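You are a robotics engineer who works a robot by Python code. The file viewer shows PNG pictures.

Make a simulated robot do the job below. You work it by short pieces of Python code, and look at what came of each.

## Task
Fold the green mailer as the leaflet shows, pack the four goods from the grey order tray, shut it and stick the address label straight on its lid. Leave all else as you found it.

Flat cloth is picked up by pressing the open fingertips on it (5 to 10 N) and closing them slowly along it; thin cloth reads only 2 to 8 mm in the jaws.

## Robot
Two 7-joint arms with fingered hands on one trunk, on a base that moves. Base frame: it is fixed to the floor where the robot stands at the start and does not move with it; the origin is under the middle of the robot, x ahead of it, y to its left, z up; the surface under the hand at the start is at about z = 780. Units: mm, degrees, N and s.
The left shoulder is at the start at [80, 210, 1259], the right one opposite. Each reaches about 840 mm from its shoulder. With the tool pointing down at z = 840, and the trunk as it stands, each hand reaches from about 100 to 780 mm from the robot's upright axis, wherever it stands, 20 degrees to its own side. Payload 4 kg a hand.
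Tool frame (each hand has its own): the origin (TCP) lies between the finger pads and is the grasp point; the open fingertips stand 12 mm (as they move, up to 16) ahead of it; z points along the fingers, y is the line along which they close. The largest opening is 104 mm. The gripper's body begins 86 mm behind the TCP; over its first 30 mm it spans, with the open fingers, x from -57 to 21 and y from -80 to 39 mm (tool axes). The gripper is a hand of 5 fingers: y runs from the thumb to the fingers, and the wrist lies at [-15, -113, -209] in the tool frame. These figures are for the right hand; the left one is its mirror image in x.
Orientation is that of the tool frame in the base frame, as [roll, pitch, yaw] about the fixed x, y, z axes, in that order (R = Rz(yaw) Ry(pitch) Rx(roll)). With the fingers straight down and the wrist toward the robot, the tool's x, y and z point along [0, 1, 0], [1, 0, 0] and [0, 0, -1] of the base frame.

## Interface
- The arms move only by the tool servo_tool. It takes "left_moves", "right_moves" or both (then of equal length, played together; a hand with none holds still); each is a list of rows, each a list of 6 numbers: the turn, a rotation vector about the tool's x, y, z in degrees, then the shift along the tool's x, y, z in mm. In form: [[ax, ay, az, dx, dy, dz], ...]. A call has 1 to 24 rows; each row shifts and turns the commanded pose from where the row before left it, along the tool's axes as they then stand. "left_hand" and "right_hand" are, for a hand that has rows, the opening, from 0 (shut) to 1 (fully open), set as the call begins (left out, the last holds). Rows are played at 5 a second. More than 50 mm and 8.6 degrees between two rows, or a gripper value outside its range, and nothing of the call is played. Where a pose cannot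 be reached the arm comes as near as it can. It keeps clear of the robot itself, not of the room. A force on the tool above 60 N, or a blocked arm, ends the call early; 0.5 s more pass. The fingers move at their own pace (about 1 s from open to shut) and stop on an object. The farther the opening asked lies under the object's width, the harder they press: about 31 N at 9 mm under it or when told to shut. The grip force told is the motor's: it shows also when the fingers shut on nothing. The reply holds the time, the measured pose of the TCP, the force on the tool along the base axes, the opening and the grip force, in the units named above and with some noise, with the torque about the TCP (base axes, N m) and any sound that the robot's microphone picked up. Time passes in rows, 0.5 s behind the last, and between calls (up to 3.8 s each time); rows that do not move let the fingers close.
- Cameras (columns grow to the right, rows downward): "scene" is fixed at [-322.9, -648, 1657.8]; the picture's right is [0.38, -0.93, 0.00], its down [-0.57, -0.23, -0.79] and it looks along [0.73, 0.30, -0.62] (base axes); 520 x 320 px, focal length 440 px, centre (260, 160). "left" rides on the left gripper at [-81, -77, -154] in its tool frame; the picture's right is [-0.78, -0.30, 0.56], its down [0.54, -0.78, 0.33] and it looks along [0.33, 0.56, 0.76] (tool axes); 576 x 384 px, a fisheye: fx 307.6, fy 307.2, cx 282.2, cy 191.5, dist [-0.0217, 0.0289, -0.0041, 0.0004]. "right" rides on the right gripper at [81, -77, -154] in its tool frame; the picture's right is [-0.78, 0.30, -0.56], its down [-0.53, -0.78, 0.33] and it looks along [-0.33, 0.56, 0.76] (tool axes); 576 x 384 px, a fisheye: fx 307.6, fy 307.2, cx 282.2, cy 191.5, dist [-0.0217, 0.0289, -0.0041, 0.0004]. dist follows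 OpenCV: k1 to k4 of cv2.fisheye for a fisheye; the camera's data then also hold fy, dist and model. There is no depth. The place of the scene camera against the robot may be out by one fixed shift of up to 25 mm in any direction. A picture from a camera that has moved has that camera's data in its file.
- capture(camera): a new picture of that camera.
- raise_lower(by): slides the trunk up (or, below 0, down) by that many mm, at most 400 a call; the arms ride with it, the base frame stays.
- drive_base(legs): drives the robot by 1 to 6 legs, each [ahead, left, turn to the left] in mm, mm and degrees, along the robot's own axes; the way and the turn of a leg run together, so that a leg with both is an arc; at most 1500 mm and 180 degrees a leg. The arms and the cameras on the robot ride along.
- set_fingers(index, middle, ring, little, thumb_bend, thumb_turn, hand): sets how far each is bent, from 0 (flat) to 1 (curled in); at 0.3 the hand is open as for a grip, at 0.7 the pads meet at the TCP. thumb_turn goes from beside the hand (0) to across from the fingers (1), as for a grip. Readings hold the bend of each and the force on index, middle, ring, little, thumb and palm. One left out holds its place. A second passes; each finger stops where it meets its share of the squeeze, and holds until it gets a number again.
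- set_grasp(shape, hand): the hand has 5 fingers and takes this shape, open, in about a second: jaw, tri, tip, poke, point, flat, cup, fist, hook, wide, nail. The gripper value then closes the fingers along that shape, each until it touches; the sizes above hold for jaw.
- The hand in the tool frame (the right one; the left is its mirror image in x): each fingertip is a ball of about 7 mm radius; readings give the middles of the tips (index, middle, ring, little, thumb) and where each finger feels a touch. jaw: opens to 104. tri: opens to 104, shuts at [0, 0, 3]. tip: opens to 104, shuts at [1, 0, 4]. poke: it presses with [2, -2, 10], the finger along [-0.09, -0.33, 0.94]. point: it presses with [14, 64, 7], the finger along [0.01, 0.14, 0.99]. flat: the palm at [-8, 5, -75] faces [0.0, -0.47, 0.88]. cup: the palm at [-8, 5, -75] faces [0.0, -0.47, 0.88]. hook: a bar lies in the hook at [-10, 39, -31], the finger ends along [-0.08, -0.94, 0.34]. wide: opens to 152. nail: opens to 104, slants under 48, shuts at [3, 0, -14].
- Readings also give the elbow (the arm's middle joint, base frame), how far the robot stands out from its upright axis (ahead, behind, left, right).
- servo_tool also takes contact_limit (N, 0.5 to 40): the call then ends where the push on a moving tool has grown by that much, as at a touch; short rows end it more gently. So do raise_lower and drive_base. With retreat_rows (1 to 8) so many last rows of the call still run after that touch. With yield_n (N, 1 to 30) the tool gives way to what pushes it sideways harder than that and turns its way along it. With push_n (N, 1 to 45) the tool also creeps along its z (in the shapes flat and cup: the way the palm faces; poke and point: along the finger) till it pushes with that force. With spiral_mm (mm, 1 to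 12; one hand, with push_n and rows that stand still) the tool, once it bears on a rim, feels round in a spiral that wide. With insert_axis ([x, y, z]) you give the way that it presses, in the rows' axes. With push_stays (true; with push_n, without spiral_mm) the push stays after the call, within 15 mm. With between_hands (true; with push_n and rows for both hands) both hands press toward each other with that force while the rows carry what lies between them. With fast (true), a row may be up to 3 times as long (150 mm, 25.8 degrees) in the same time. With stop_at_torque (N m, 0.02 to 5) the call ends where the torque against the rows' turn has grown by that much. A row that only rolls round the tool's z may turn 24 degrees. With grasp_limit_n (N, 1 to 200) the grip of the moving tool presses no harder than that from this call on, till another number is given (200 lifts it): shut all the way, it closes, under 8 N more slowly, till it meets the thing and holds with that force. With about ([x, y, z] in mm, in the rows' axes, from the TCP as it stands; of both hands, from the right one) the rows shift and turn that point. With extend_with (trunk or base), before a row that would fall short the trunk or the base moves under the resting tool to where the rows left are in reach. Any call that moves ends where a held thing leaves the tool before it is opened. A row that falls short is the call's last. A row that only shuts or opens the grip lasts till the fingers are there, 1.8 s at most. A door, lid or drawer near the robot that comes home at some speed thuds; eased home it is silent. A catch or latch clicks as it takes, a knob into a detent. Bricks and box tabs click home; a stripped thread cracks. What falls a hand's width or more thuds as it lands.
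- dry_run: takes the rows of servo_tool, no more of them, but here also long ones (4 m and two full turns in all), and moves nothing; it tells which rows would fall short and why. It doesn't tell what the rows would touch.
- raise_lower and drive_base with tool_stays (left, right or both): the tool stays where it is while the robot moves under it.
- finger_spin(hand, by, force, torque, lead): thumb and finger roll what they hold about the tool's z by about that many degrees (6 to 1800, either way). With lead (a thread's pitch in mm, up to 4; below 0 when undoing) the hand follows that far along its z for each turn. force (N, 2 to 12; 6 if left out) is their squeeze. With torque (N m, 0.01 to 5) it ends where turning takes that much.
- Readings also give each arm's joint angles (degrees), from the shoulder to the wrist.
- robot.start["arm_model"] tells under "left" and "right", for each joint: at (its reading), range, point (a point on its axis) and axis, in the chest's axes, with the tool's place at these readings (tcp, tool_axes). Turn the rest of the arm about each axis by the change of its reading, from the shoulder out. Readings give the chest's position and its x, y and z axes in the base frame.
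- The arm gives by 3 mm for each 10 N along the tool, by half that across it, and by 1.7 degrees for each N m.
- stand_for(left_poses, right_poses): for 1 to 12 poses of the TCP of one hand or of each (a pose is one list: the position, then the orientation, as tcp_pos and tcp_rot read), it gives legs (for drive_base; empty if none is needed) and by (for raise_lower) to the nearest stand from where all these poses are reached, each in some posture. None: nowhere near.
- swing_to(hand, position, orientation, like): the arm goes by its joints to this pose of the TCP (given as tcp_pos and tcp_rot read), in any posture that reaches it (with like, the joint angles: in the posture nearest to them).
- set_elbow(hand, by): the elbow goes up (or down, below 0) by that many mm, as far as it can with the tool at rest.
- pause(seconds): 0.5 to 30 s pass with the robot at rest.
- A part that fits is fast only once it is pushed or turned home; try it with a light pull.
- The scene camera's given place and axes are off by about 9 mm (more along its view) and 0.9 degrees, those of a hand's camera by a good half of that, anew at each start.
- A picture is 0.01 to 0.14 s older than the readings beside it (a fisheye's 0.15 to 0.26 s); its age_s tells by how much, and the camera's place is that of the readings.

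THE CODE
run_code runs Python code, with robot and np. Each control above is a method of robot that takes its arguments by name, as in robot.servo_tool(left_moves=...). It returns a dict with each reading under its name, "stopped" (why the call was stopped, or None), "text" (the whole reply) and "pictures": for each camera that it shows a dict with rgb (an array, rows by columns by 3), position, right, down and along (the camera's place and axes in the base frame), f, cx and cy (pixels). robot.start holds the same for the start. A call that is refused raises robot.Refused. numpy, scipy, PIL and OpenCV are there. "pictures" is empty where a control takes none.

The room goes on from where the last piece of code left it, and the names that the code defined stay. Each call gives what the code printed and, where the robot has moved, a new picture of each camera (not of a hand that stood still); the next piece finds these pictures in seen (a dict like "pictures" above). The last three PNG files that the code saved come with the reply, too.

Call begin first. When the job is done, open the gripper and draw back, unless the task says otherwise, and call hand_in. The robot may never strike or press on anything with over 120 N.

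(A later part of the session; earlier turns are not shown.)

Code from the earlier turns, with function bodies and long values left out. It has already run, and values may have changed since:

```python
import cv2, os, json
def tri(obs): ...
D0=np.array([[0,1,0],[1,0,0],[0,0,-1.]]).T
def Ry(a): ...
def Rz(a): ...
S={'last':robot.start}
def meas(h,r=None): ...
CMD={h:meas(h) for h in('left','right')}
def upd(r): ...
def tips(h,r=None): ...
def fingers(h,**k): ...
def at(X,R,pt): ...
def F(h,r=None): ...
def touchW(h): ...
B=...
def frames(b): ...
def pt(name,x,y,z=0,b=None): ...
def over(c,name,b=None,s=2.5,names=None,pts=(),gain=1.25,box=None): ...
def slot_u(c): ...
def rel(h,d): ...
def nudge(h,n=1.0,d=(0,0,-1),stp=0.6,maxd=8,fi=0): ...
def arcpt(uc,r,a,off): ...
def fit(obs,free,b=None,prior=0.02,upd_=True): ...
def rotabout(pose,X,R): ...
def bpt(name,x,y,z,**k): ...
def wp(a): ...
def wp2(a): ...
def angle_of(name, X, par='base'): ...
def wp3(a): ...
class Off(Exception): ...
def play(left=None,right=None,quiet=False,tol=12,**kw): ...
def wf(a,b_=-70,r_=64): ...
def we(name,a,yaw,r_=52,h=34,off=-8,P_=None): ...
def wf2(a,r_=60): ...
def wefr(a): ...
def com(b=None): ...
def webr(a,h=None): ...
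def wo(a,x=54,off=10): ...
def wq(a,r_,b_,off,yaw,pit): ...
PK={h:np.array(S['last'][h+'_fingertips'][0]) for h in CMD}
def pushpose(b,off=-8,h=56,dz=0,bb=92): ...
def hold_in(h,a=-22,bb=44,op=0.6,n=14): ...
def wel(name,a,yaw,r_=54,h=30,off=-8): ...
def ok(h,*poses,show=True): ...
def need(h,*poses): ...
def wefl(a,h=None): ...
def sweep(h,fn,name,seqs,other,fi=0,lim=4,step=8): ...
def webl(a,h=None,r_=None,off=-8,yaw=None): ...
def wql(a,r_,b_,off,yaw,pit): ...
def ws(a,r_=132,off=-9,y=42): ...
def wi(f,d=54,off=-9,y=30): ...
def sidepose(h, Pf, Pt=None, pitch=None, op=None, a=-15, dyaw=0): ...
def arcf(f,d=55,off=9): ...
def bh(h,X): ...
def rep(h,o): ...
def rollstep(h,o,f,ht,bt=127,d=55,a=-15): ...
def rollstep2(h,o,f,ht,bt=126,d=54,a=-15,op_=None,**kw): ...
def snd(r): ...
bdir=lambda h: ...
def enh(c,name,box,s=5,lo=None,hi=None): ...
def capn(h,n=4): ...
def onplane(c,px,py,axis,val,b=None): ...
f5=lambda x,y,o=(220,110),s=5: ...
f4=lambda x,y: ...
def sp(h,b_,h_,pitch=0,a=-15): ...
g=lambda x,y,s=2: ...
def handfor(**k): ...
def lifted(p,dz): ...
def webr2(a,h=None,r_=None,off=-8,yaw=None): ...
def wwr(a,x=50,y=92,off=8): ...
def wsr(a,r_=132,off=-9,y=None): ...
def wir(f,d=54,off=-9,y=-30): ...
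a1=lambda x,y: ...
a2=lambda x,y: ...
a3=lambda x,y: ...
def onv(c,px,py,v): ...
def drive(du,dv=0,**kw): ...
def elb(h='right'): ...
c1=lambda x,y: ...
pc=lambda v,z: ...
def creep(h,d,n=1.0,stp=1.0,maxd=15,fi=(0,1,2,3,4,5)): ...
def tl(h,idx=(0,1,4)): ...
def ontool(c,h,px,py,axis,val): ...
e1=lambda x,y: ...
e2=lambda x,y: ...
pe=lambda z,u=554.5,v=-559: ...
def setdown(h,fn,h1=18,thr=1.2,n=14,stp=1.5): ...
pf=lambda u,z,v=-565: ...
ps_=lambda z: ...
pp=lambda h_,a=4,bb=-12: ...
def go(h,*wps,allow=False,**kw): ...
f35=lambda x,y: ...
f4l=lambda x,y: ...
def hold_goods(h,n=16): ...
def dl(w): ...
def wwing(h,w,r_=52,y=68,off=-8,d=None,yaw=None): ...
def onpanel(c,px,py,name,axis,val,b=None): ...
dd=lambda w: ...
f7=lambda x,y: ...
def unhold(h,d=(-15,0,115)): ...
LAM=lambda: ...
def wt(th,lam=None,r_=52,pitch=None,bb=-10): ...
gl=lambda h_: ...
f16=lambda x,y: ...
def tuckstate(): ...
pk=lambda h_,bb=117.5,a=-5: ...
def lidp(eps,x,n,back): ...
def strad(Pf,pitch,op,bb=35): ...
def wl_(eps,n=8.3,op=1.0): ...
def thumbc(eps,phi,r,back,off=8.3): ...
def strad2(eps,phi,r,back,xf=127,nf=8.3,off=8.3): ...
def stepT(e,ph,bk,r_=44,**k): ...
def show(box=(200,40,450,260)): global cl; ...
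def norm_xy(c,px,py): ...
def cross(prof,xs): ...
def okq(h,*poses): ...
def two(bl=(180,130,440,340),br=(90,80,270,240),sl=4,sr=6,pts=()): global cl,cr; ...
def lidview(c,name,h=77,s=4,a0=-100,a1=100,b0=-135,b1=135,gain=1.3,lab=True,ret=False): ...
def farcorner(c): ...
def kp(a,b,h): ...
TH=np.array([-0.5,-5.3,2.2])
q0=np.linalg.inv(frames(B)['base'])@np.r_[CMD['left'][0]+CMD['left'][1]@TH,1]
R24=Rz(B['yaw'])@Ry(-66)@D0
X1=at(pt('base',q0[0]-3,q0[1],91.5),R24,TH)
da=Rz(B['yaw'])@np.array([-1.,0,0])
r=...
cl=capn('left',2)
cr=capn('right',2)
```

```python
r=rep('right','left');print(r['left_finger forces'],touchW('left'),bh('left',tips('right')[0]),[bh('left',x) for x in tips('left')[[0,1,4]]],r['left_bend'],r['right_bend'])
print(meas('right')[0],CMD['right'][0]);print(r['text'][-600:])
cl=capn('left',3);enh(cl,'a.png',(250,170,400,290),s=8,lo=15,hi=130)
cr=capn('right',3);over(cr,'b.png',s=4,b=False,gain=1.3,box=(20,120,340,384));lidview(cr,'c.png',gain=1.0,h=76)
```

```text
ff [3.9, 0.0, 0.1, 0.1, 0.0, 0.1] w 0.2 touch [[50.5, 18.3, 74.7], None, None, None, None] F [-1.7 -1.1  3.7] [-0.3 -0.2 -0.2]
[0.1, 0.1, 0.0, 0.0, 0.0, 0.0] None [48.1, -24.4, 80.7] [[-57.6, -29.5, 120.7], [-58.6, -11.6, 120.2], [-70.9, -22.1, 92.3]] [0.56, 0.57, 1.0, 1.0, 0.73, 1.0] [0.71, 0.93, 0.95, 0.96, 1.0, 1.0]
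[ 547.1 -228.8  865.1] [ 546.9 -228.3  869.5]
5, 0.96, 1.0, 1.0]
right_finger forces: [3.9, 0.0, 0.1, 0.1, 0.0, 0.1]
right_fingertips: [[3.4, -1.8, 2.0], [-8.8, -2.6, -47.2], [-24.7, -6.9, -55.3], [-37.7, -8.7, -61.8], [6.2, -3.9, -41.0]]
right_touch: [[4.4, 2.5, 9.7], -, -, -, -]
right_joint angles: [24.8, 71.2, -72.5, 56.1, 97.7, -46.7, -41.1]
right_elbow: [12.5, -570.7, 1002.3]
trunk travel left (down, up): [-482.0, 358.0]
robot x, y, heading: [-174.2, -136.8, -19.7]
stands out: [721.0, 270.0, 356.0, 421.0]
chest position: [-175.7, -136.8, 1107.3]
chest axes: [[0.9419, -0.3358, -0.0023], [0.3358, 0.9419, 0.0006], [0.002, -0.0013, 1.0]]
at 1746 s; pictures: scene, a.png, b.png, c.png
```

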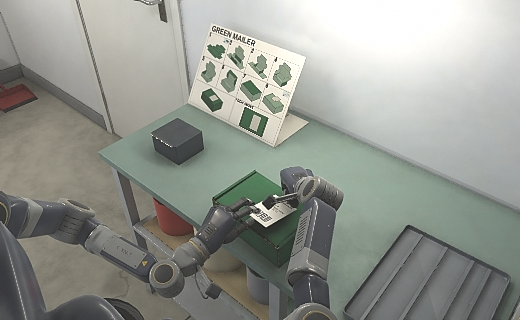

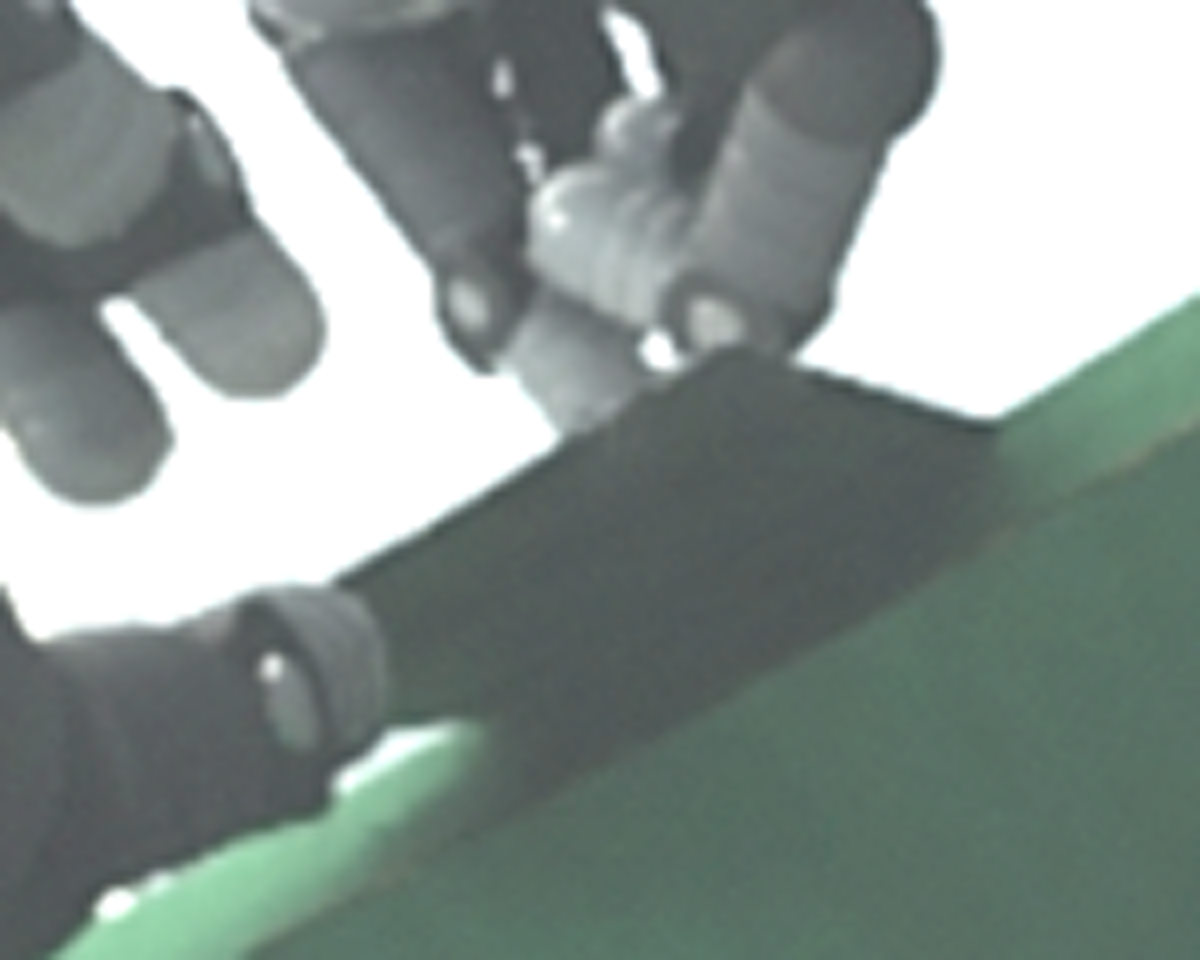

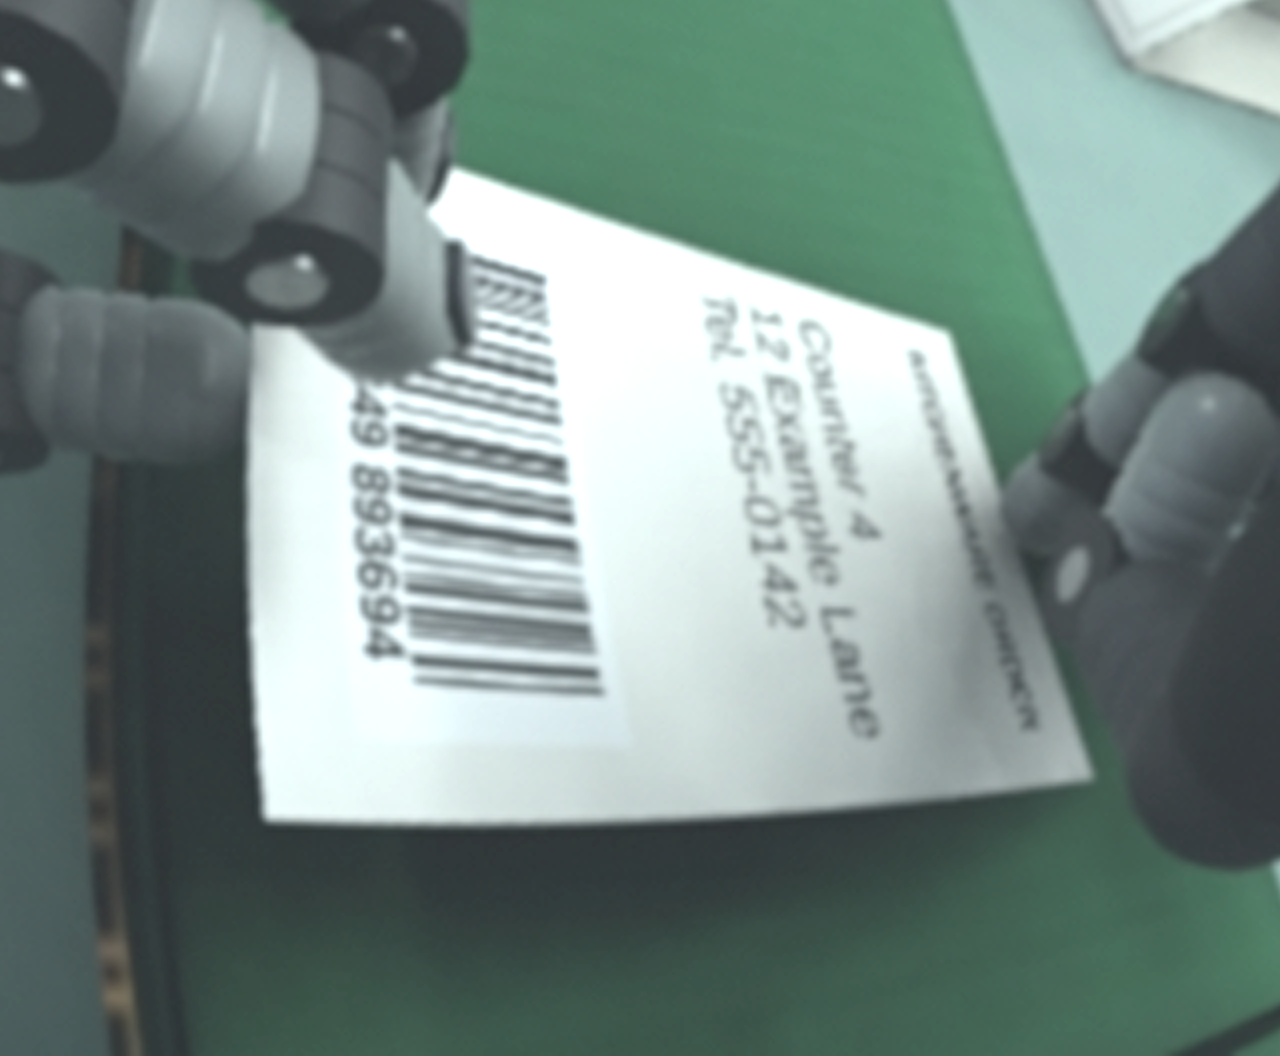

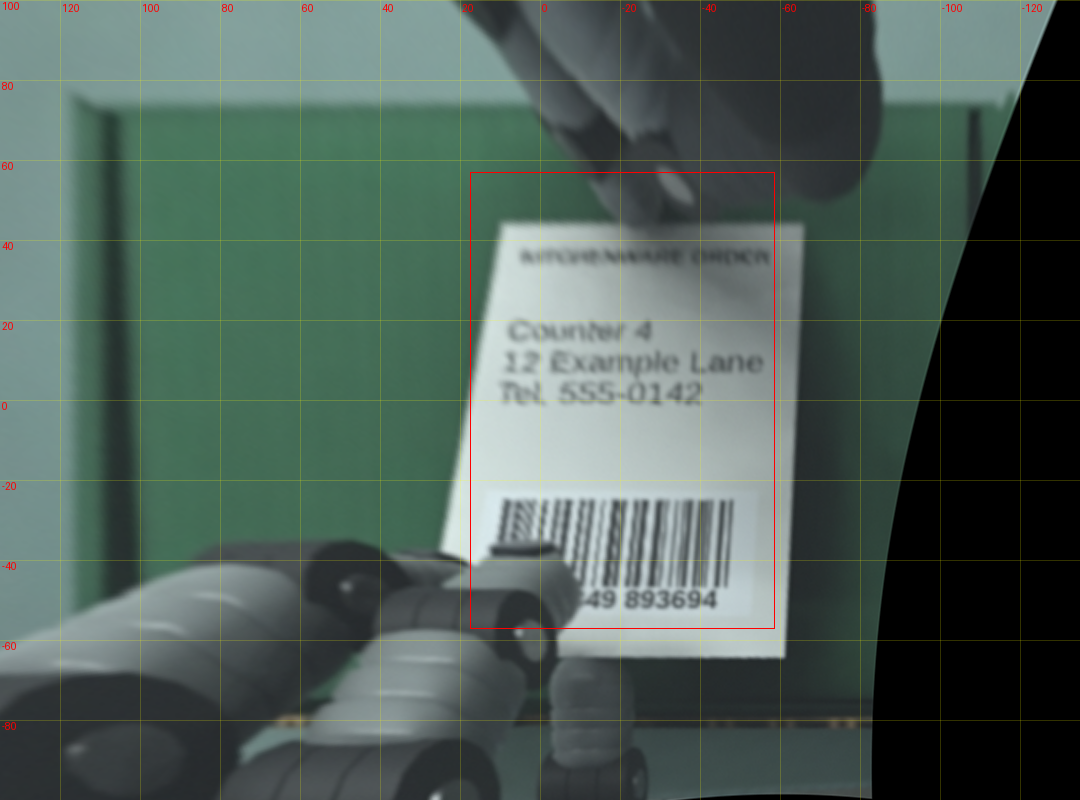

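```python
X,res=tri([(cl,*f5(738,346,(250,170),8)),(cr,*f5(265,822,(20,120),4))]);print('FR',bh('left',X),res)
for hh in(75,76,77):
    print(hh,'BR',onplane(cr,*f5(1093,778,(20,120),4),2,hh),'BL',onplane(cr,*f5(948,330,(20,120),4),2,hh))
for hh in (94,96,98,100):
    print(hh,'edge at thumb',onplane(cr,*f5(248,370,(20,120),4),2,hh),'FR',onplane(cr,*f5(265,822,(20,120),4),2,hh))
print('thumb',[onplane(cr,*f5(x,y,(20,120),4),2,92) for x,y in((170,298),(170,462),(255,375))])
print('cam',bh('left',cr['position']),bh('left',cl['position']))
ps=[]
for k in range(3):
    upd(robot.pause(seconds=0.5));ps.append(bh('left',tips('left')[4]))
print(np.mean(ps,0))
over(cr,'b.png',s=8,b=False,gain=1.6,box=(20,150,150,270),pts=tips('left')[[0,1,4]])
```

```text
FR [-66.2, -66.6, 95.2] [array([-2. ,  0.8]), array([1.2, 3.9])]
75 BR [ 45.  -65.5  75. ] BL [45.3 10.7 75. ]
76 BR [ 44.  -65.7  76. ] BL [44.3  9.9 76. ]
77 BR [ 43.  -65.9  77. ] BL [43.3  9.1 77. ]
94 edge at thumb [-66.4 -21.7  94. ] FR [-66.3 -65.   94. ]
96 edge at thumb [-66.6 -22.9  96. ] FR [-66.5 -65.4  96. ]
98 edge at thumb [-66.8 -24.1  98. ] FR [-66.8 -65.9  98. ]
100 edge at thumb [-67.1 -25.4 100. ] FR [-67.  -66.3 100. ]
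thumb [array([-74.9, -13.3,  92. ]), array([-73.7, -31.4,  92. ]), array([-65.4, -20.9,  92. ])]
cam [-78.5, -87.3, 201.0] [-249.5, -106.8, 87.4]
[-70.9 -22.1  92.4]
at 1748 s; pictures: scene, b.png
```

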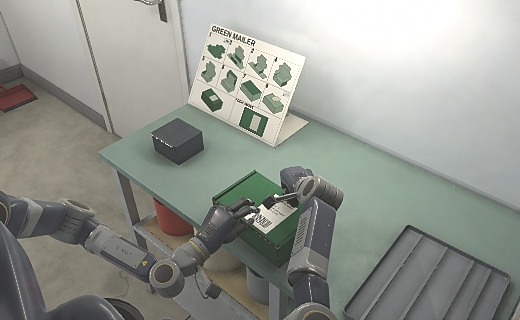

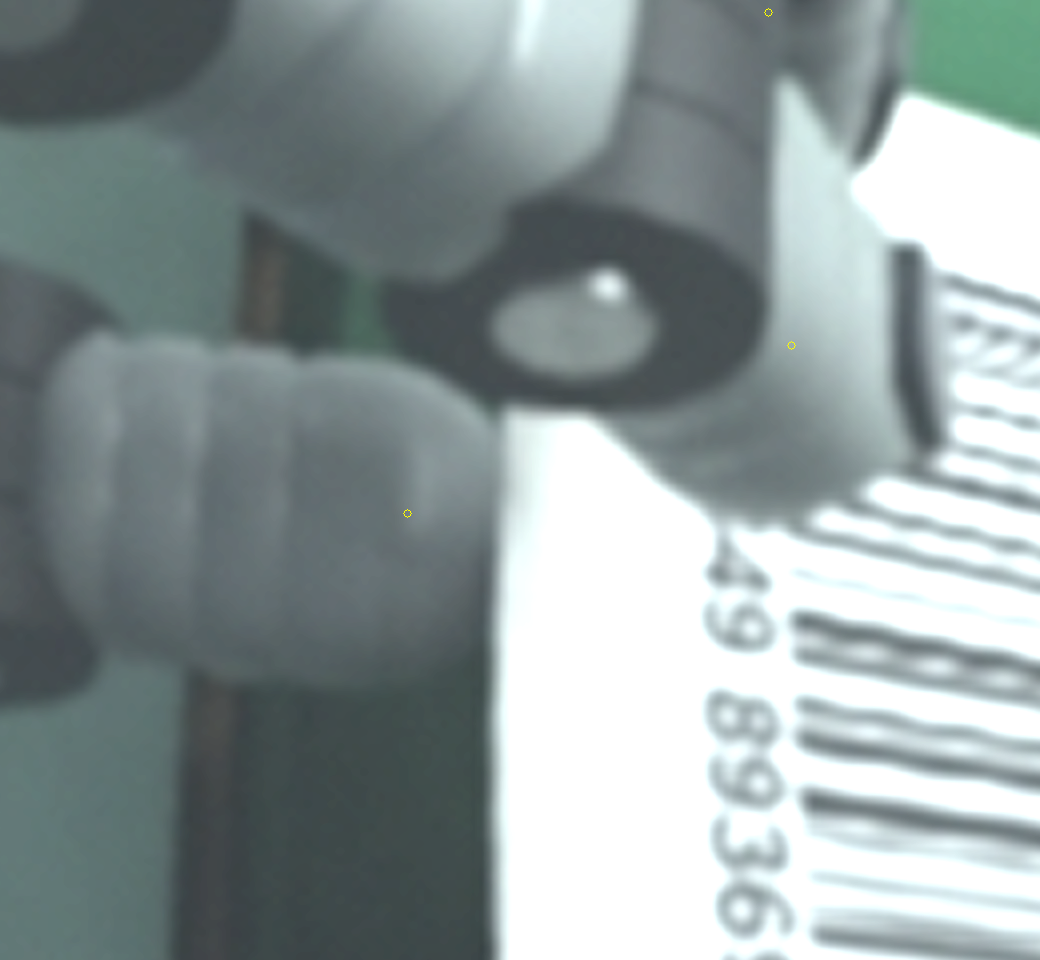

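```python
CMD['right']=meas('right')
go('right',rel('right',[1.5,0,4]),step=1,quiet=True,allow=True);go('right',rel('right',[4,0,14]),step=4,quiet=True,allow=True)
def labfit(c,h=75.5,hf=96.5,show='c.png'):
    lidview(c,show,gain=1.0,h=h)
cr=capn('right',2);labfit(cr,show='a.png')
r=go('left',rel('left',-da*5),step=0.8,quiet=True,allow=True);print(bh('left',tips('left')[4]),r['left_finger forces'])
cr=capn('right',2);labfit(cr)
```

```text
[-64.5, -21.1, 89.3] [0.0, 0.0, 0.0, 0.1, 0.0, 0.1]
at 1752 s; pictures: scene, right, left, a.png, c.png
```

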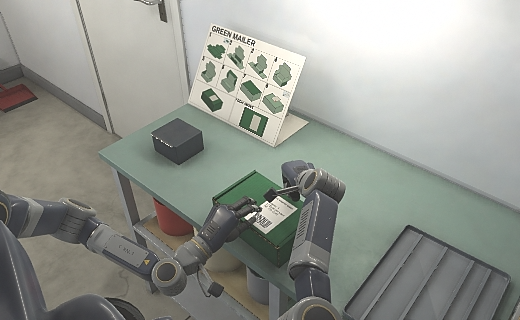

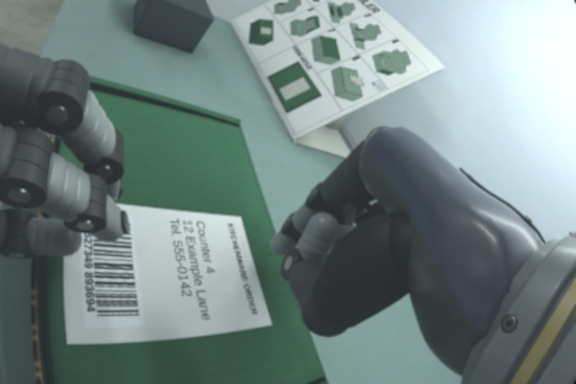

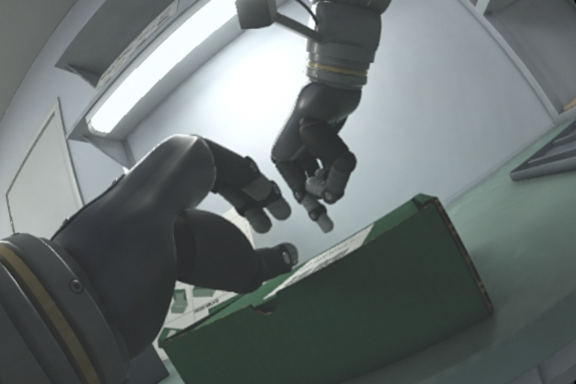

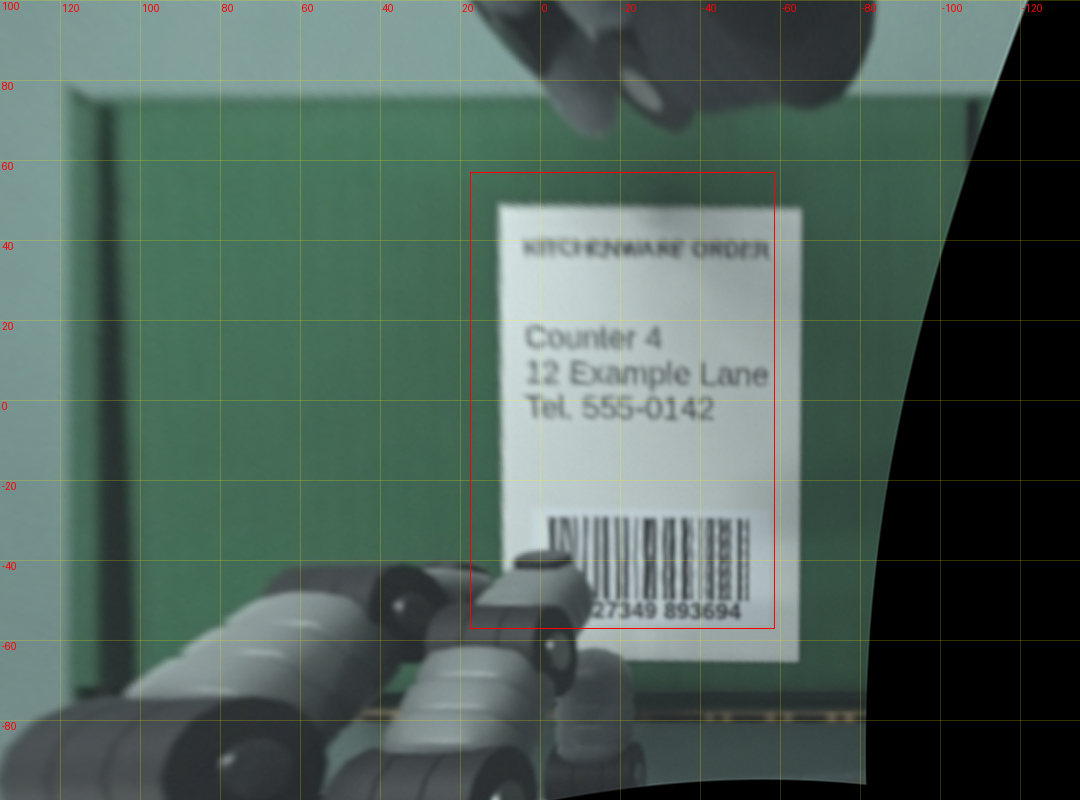

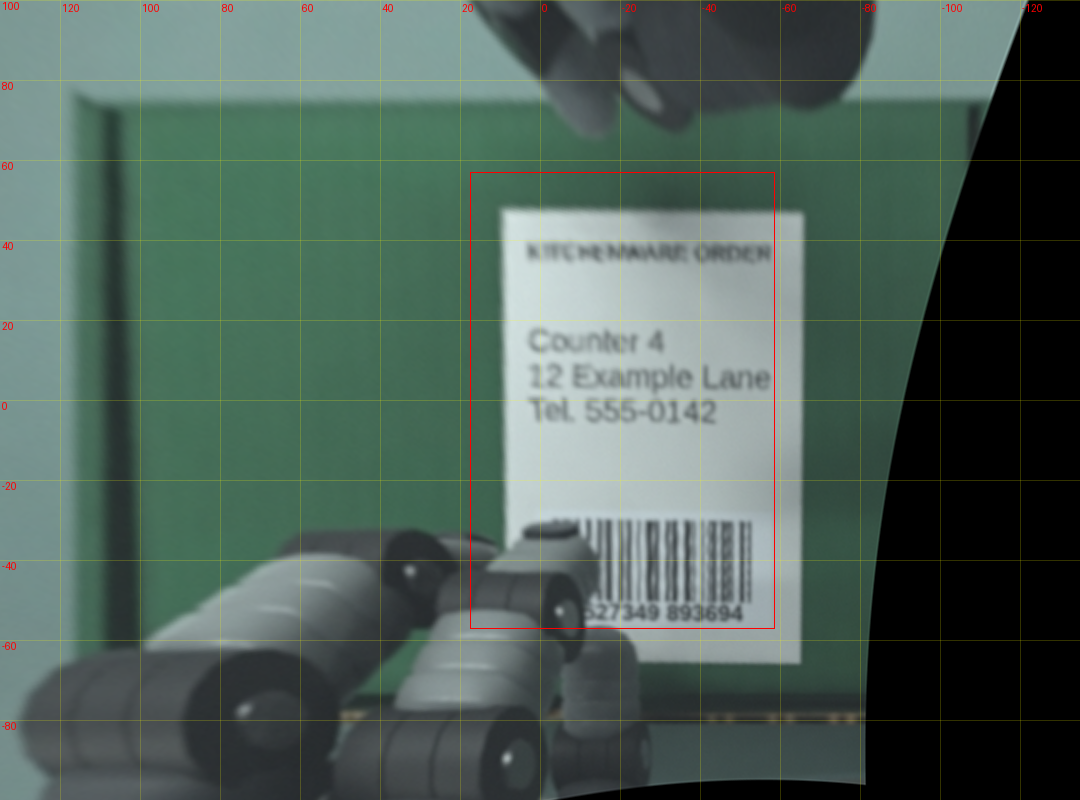

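```python
go('left',rel('left',[-10,0,8]),rel('left',[-70,40,20]),step=10,quiet=True,allow=True)
Xview=(np.array([575,-285,950.]),Rz(B['yaw']+40)@Ry(0)@D0)
need('right',Xview);go('right',rel('right',[0,0,30]),Xview,step=20,astep=5,quiet=True);print(elb('right'))
upd(robot.pause(seconds=0.8))
def labmeas(c,h=75.5,verbose=True):
    s=4;im,As,Bs=lidview(c,None,h=h,s=s,ret=True);f=im.astype(np.float32)
    w=f[...,0]+f[...,2]   # white label against green
    m=(w>(np.percentile(w[(np.abs(As)<50)][:,(Bs<0)&(Bs>-50)],60)+np.percentile(w[(np.abs(As)<50)][:,(Bs<90)&(Bs>40)],50))/2)
    m&=(np.abs(As)[:,None]<72)&(np.abs(Bs)[None]<100)
    m=cv2.morphologyEx(m.astype(np.uint8),cv2.MORPH_OPEN,np.ones((5,5),np.uint8))
    cn=max(cv2.findContours(m,cv2.RETR_EXTERNAL,cv2.CHAIN_APPROX_NONE)[0],key=cv2.contourArea)[:,0]
    P_=np.c_[As[cn[:,1]],Bs[cn[:,0]]];c0=(P_.max(0)+P_.min(0))/2;o={}
    for k,ax,sg,hw,hl in(('far',0,1,57,30),('near',0,-1,57,30),('left',1,1,38,48),('right',1,-1,38,48)):
        q=P_[(np.abs(sg*(P_[:,ax]-c0[ax])-hw)<5)&(np.abs(P_[:,1-ax]-c0[1-ax])<hl)]
        p=np.polyfit(q[:,1-ax]-c0[1-ax],q[:,ax],1);o[k]=(round(p[1],1),round(np.degrees(p[0])*(-1 if ax==0 else 1),2))
    gch=f[...,1]
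    for k,b0 in(('gapL',106),('gapR',-108)):
        ys=[];xs=[]
        for a in range(-55,60,10):
            row=gch[np.abs(As-a)<4].mean(0);sel=np.abs(Bs-b0)<7;v=row[sel];wt=np.clip(np.percentile(v,60)-v,0,None)**2
            ys.append((Bs[sel]*wt).sum()/max(wt.sum(),1e-6));xs.append(a)
        p=np.polyfit(xs,ys,1);o[k]=(round(p[1],1),round(np.degrees(p[0]),2))
    xs=[];ys=[]
    for b in range(-90,91,15):
        col=w[:,np.abs(Bs-b)<5].mean(1);sel=np.abs(As-76)<8;d=np.abs(np.gradient(col))[sel]**3;ys.append((As[sel]*d).sum()/d.sum());xs.append(b)
    p=np.polyfit(xs,ys,1);o['back']=(round(p[1],1),round(-np.degrees(p[0]),2))
    if verbose: print({k:tuple(map(float,v)) for k,v in o.items()})
    ca=(o['far'][0]+o['near'][0])/2;cb=(o['left'][0]+o['right'][0])/2
    print('label centre',round(ca,1),round(cb,1),'| from back edge',round(o['back'][0]-ca,1),'| from middle',round(cb-(o['gapL'][0]+o['gapR'][0])/2,1),'| yaw',round(np.mean([o[k][1] for k in('far','near','left','right')])-o['back'][1],2))
    return o
cr=capn('right',3);lidview(cr,'c.png',h=75.5,gain=1.0);o=labmeas(cr)
```

```text
every row is in reach
[ 233. -513. 1112.]
{'far': (48.3, -0.77), 'near': (-64.2, -0.58), 'left': (9.9, 0.27), 'right': (-64.9, -0.67), 'gapL': (107.3, 0.82), 'gapR': (-108.1, -0.22), 'back': (76.3, 0.12)}
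label centre -8.0 -27.5 | from back edge 84.2 | from middle -27.1 | yaw -0.56
at 1757 s; pictures: scene, right, left, c.png
```

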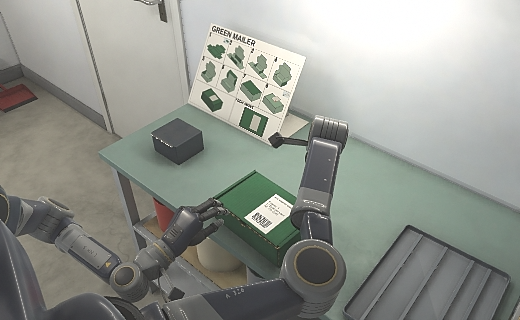

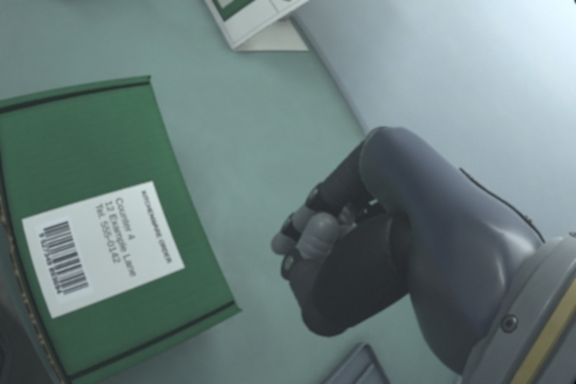

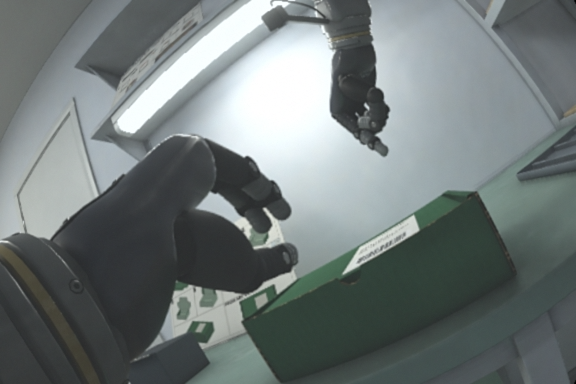

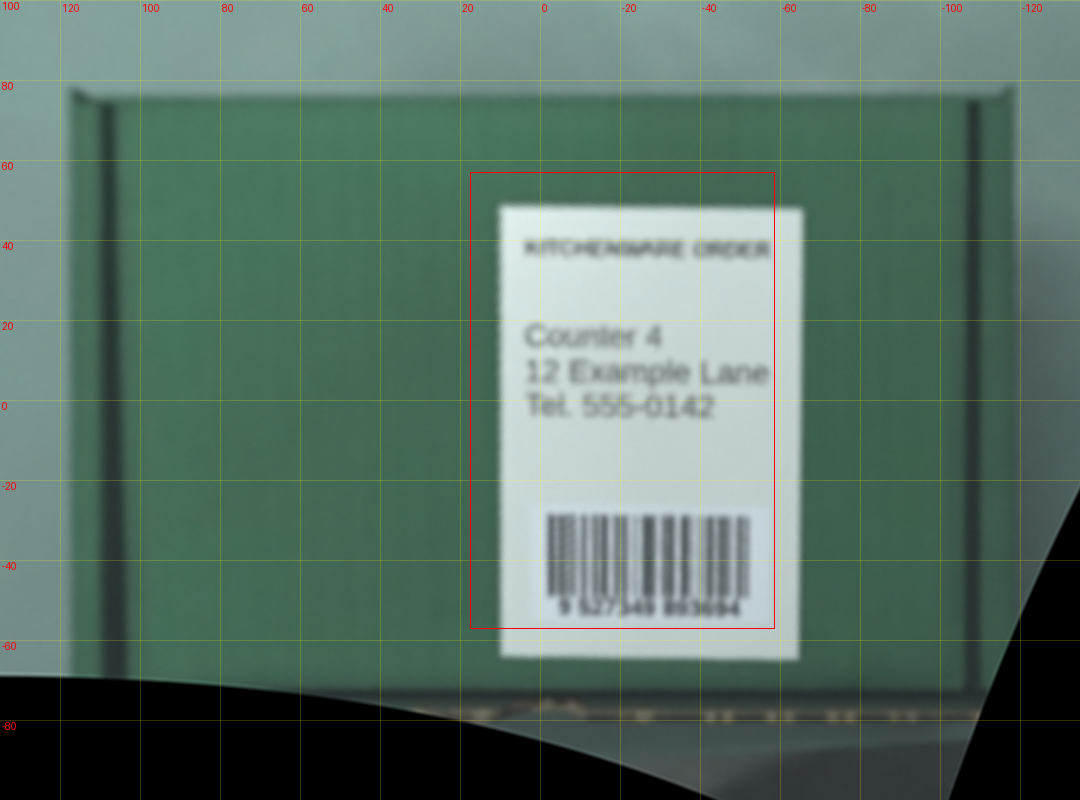

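```python
need('right',kp(-8,-76,120),kp(-8,-76,88))
go('right',kp(-8,-76,120),step=20,astep=5,quiet=True);go('right',kp(-8,-76,86),step=6,quiet=True)
creep('right',[0,0,-1],n=0.3,stp=0.5,maxd=9,fi=(0,))
db=Rz(B['yaw'])@np.array([0,1.,0])
def slide(h,d,L,lo=0.3,hi=1.4,fi=(0,),stp=1.0,verb=True):
    d=np.array(d,float);out=[]
    for k in range(int(round(L/stp))):
        f=sum(S['last'][h+'_finger forces'][i] for i in fi)
        dz=-0.4 if f<lo else (min(0.25*(f-hi)+0.25,1.0) if f>hi else 0)
        r=play(**{h:[rel(h,d*stp+[0,0,dz])]},quiet=True)
        out.append((bh('left',tips(h)[fi[0]]),round(sum(r[h+'_finger forces'][i] for i in fi),1)))
    if verb:
        for x in out: print(x)
slide('right',db,11)
cr=capn('right',2);lidview(cr,'c.png',h=75.5,gain=1.0)
```

```text
every row is in reach
creep 5.5 [0.4, 0.0, 0.0, 0.1, 0.0, 0.0] [[485.6, -271.6, 854.4], None, None, None, None] [ 0.3 -0.9  0.4]
([-6.9, -74.5, 80.8], 2.0)
([-9.3, -72.1, 80.2], 0.5)
([-8.5, -72.6, 79.5], 0.3)
([-7.8, -72.4, 78.0], 0.8)
([-6.6, -69.1, 80.5], 1.8)
([-8.3, -69.7, 79.6], 0.3)
([-7.8, -69.0, 79.2], 0.8)
([-6.0, -67.2, 79.0], 2.6)
([-7.1, -66.3, 79.6], 1.9)
([-6.5, -64.3, 81.1], 2.5)
([-8.5, -65.0, 80.1], 0.2)
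at 1772 s; pictures: scene, right, c.png
```

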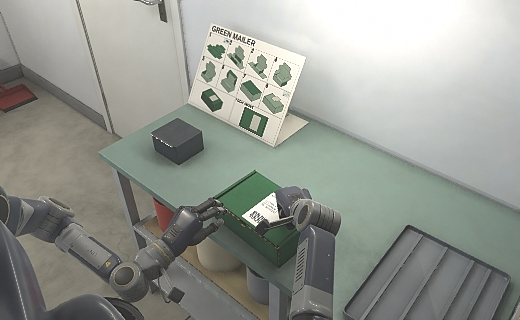

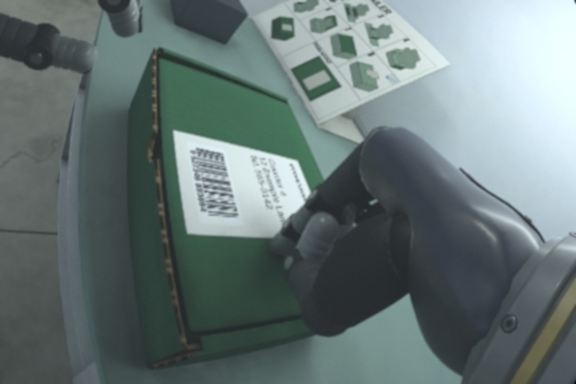

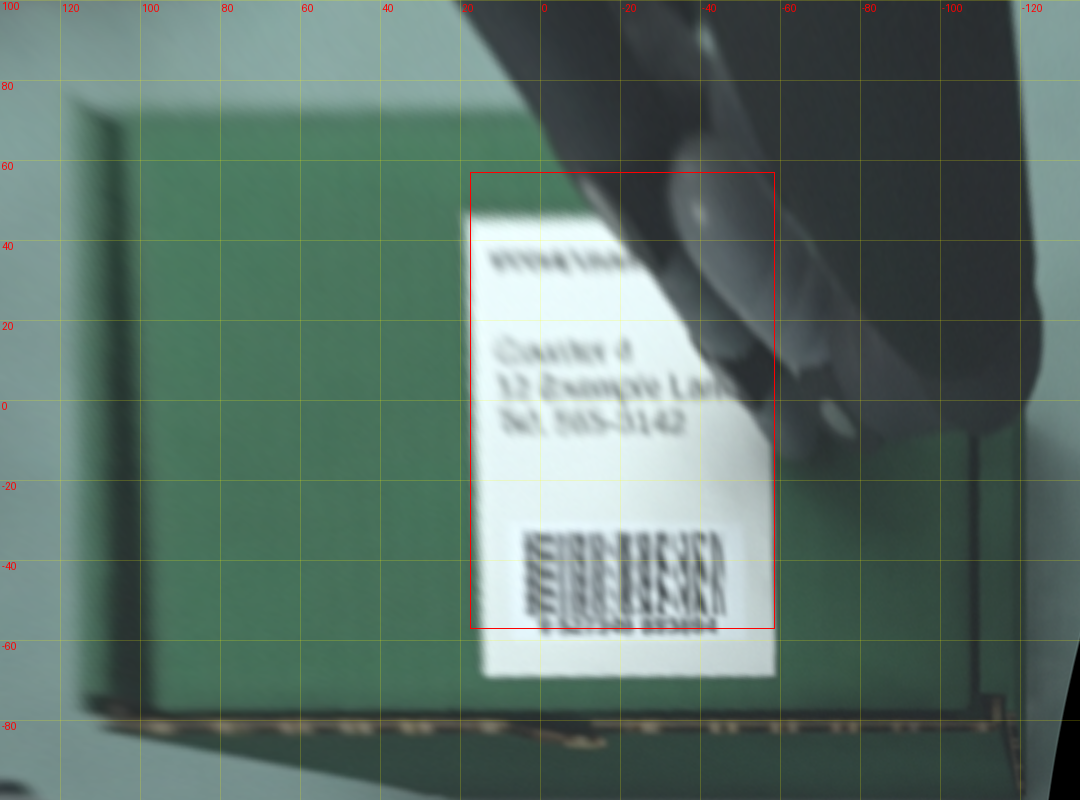

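```python
Xview=(np.array([555,-285,950.]),Rz(B['yaw']+40)@Ry(0)@D0)
def view():
    global cr,o
    go('right',rel('right',[0,0,30]),Xview,step=20,astep=5,quiet=True);upd(robot.pause(seconds=0.8))
    cr=capn('right',3);lidview(cr,'c.png',h=75,gain=1.0);o=labmeas(cr,h=75)
go('right',rel('right',-db*2+[0,0,3]),step=1.2,quiet=True,allow=True)
view()
```

```text
{'far': (49.4, -0.25), 'near': (-64.0, 0.02), 'left': (18.6, 0.94), 'right': (-56.5, -0.02), 'gapL': (107.7, 0.94), 'gapR': (-108.6, -0.21), 'back': (77.6, 0.09)}
label centre -7.3 -19.0 | from back edge 84.9 | from middle -18.5 | yaw 0.08
at 1776 s; pictures: scene, right, c.png
```

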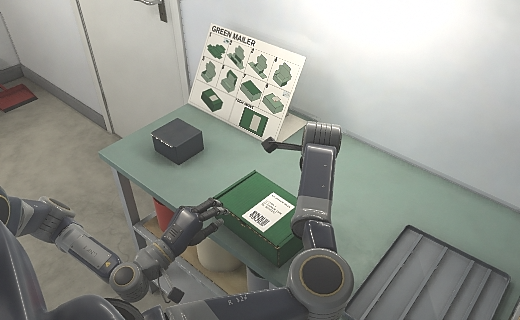

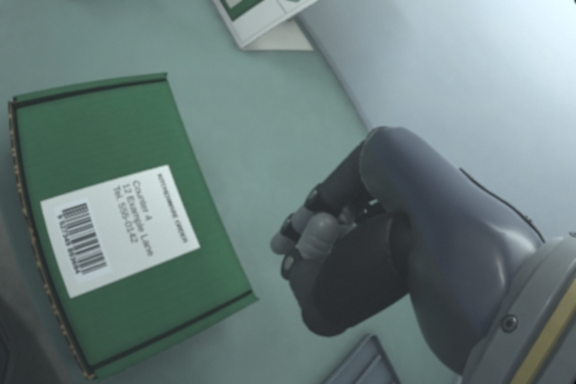

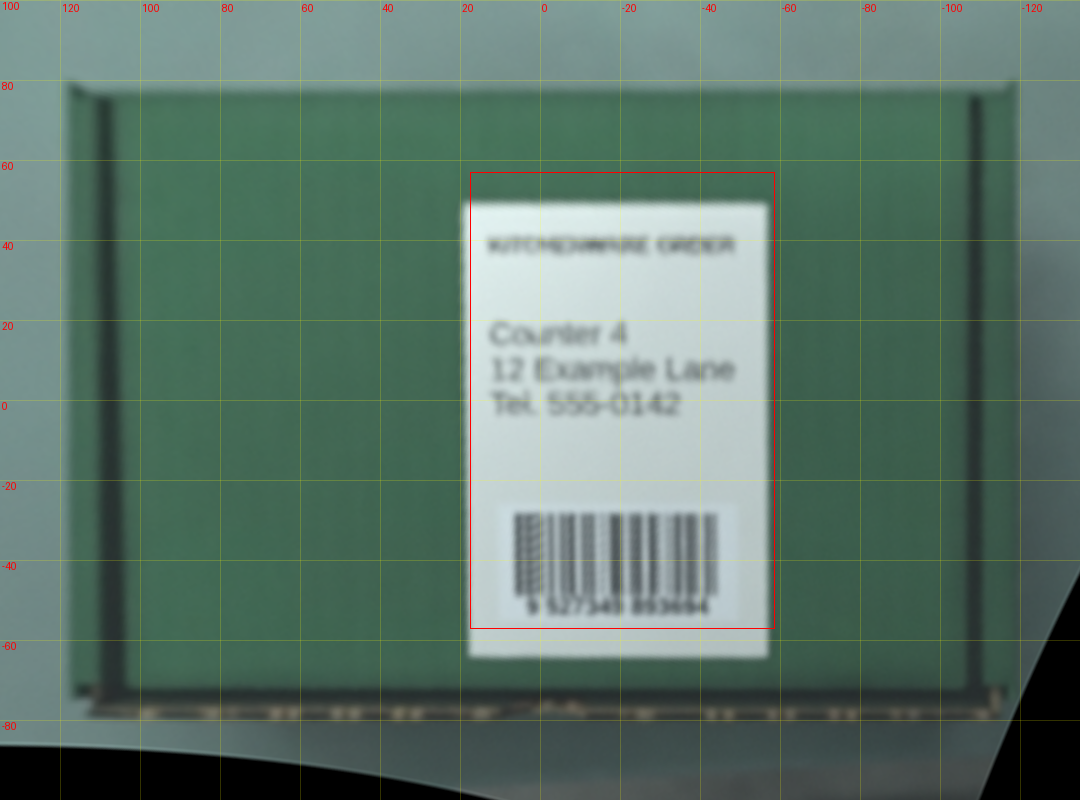

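```python
go('left',rel('left',[-10,60,0]),quiet=True)
need('right',kp(-71.5,-22,120),kp(-71.5,-22,86))
go('right',kp(-71.5,-22,120),step=20,astep=5,quiet=True);go('right',kp(-71.5,-22,85),step=6,quiet=True)
creep('right',[0,0,-1],n=0.3,stp=0.5,maxd=9,fi=(0,));print(bh('left',tips('right')[0]),bh('left',touchW('right')[0]) if touchW('right') and touchW('right')[0] else None)
slide('right',-da,6,lo=0.25,hi=1.0)
cr=capn('right',2);lidview(cr,'c.png',h=74,gain=1.0)
```

```text
every row is in reach
creep 4.5 [0.6, 0.1, 0.0, 0.1, 0.1, 0.0] [[425.0, -214.1, 853.1], None, None, None, None] [ 0.1  1.  -0.6]
[-73.0, -20.9, 78.8] [-71.2, -18.8, 71.1]
([-70.2, -22.1, 78.3], 0.8)
([-70.2, -22.5, 78.3], 1.1)
([-66.4, -22.1, 78.6], 1.4)
([-66.4, -22.1, 79.6], 1.9)
([-66.3, -22.2, 79.7], 1.1)
([-64.5, -21.5, 79.5], 0.0)
at 1787 s; pictures: scene, right, left, c.png
```

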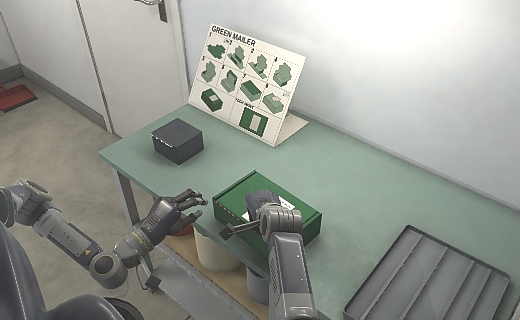

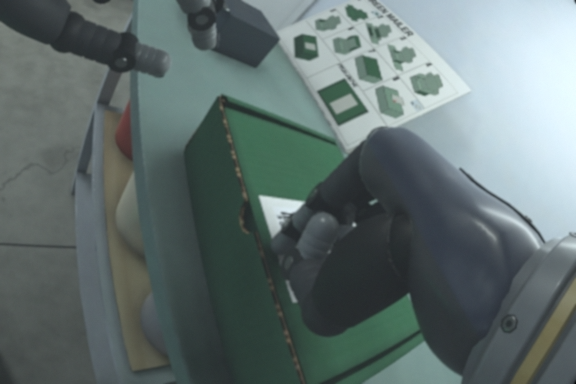

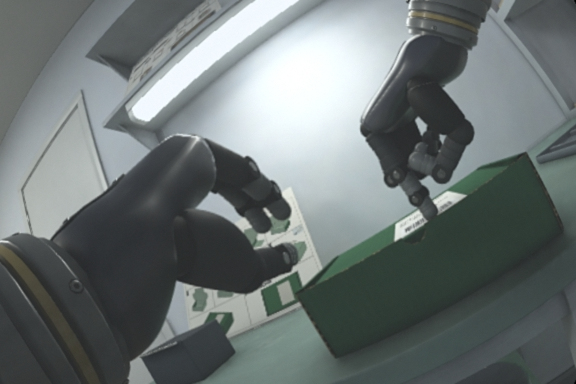

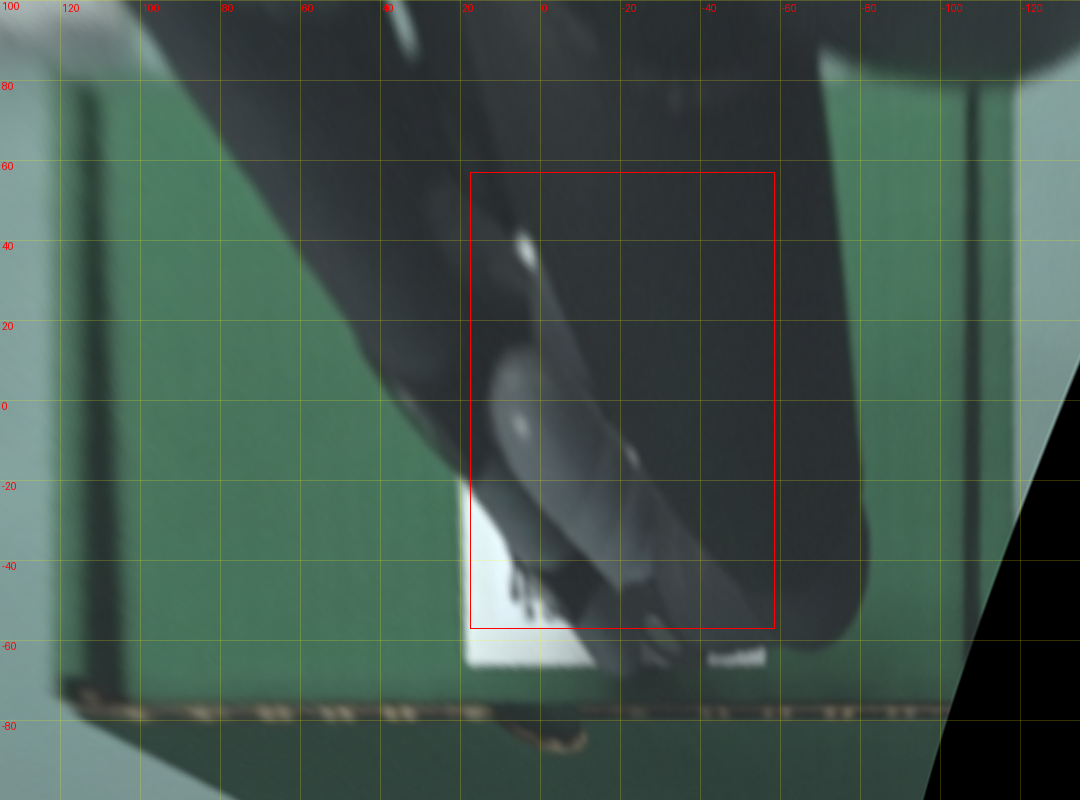

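```python
go('right',rel('right',[0,0,4]),step=1.2,quiet=True,allow=True)
view()
```

```text
{'far': (48.5, -0.09), 'near': (-64.5, 0.13), 'left': (18.6, 0.96), 'right': (-56.4, 0.1), 'gapL': (107.5, 0.8), 'gapR': (-108.3, -0.14), 'back': (76.4, 0.17)}
label centre -8.0 -18.9 | from back edge 84.4 | from middle -18.5 | yaw 0.11
at 1792 s; pictures: scene, right, c.png
```

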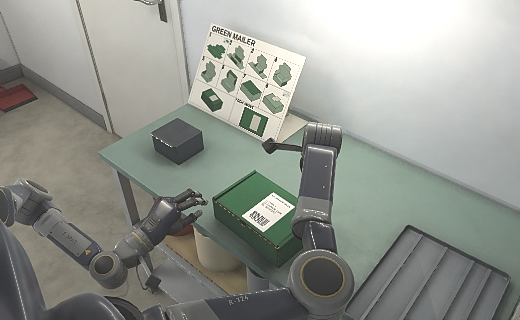

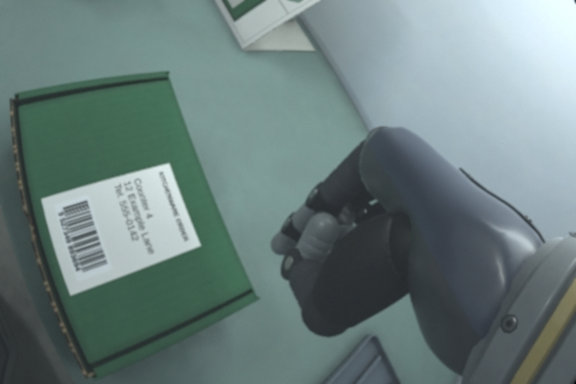

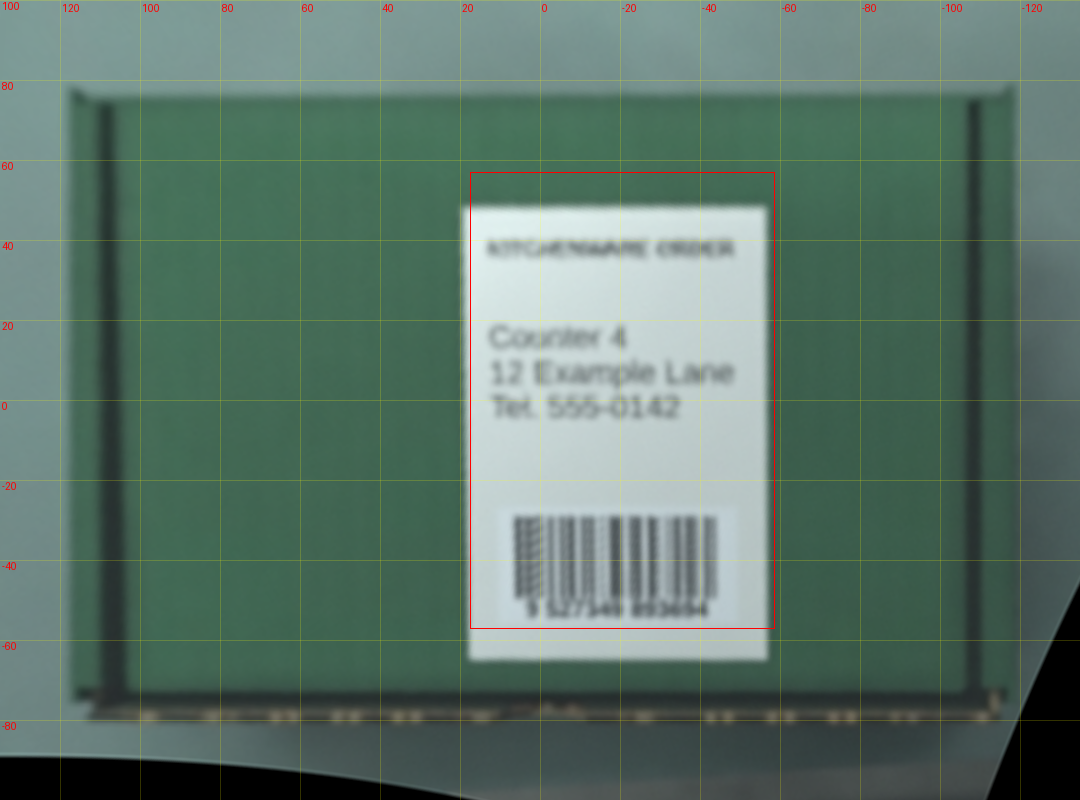

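```python
Rk2=Rz(B['yaw']+10)@Ry(-18)@D0
def kp2(a,b,h): return at(pt('base',a,b,h),Rk2,PK['right'])
need('right',kp2(-73,-19,120),kp2(-73,-19,84))
go('right',kp2(-73,-19,120),step=20,astep=5,quiet=True);go('right',kp2(-73.5,-19,84),step=6,quiet=True)
creep('right',[0,0,-1],n=0.25,stp=0.5,maxd=9,fi=(0,));print(bh('left',tips('right')[0]),bh('left',touchW('right')[0]) if touchW('right') and touchW('right')[0] else None)
cl=capn('left',2);over(cl,'a.png',s=6,b=False,gain=1.6,box=(360,150,520,280))
for k in range(7):
    r=play(right=[rel('right',-da*1.0)],quiet=True);t=touchW('right')
    print(bh('left',tips('right')[0]),r['right_finger forces'][0],F('right'),bh('left',t[0]) if t and t[0] else None,snd(r))
    if r['right_finger forces'][0]>2.5: break
cl=capn('left',2);over(cl,'b.png',s=6,b=False,gain=1.6,box=(360,150,520,280))
go('right',rel('right',[0,0,4]),step=1.2,quiet=True,allow=True)
view()
```

```text
every row is in reach
creep 3.0 [0.3, 0.0, 0.0, 0.1, 0.0, 0.0] None [-0.4 -0.8  0.8]
[-74.1, -21.2, 79.1] None
[-73.1, -19.9, 78.8] 0.0 [-0.3 -0.1 -0.7] None None
[-72.1, -19.5, 80.1] 1.2 [-0.6 -0.1  0.4] [-67.0, -15.5, 73.6] None
[-71.3, -20.4, 79.0] 1.6 [-0.3 -0.   1.9] [-66.0, -16.2, 71.3] None
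[-70.3, -20.3, 77.8] 1.0 [-0.4  0.7  1.1] [-65.1, -16.1, 70.9] None
[-70.3, -20.1, 78.9] 2.0 [-1.4  0.7  1.1] [-66.1, -16.0, 73.0] None
[-69.8, -22.4, 78.4] 1.4 [-1.2 -0.1  0.3] [-66.4, -17.7, 72.7] None
[-65.3, -18.3, 78.6] 0.0 [0.4 0.  0.4] None None
{'far': (49.7, 0.02), 'near': (-63.5, 0.21), 'left': (18.1, 1.14), 'right': (-56.9, 0.21), 'gapL': (107.2, 1.03), 'gapR': (-108.9, 0.04), 'back': (77.6, 0.33)}
label centre -6.9 -19.4 | from back edge 84.5 | from middle -18.5 | yaw 0.06
at 1807 s; pictures: scene, a.png, b.png, c.png
```

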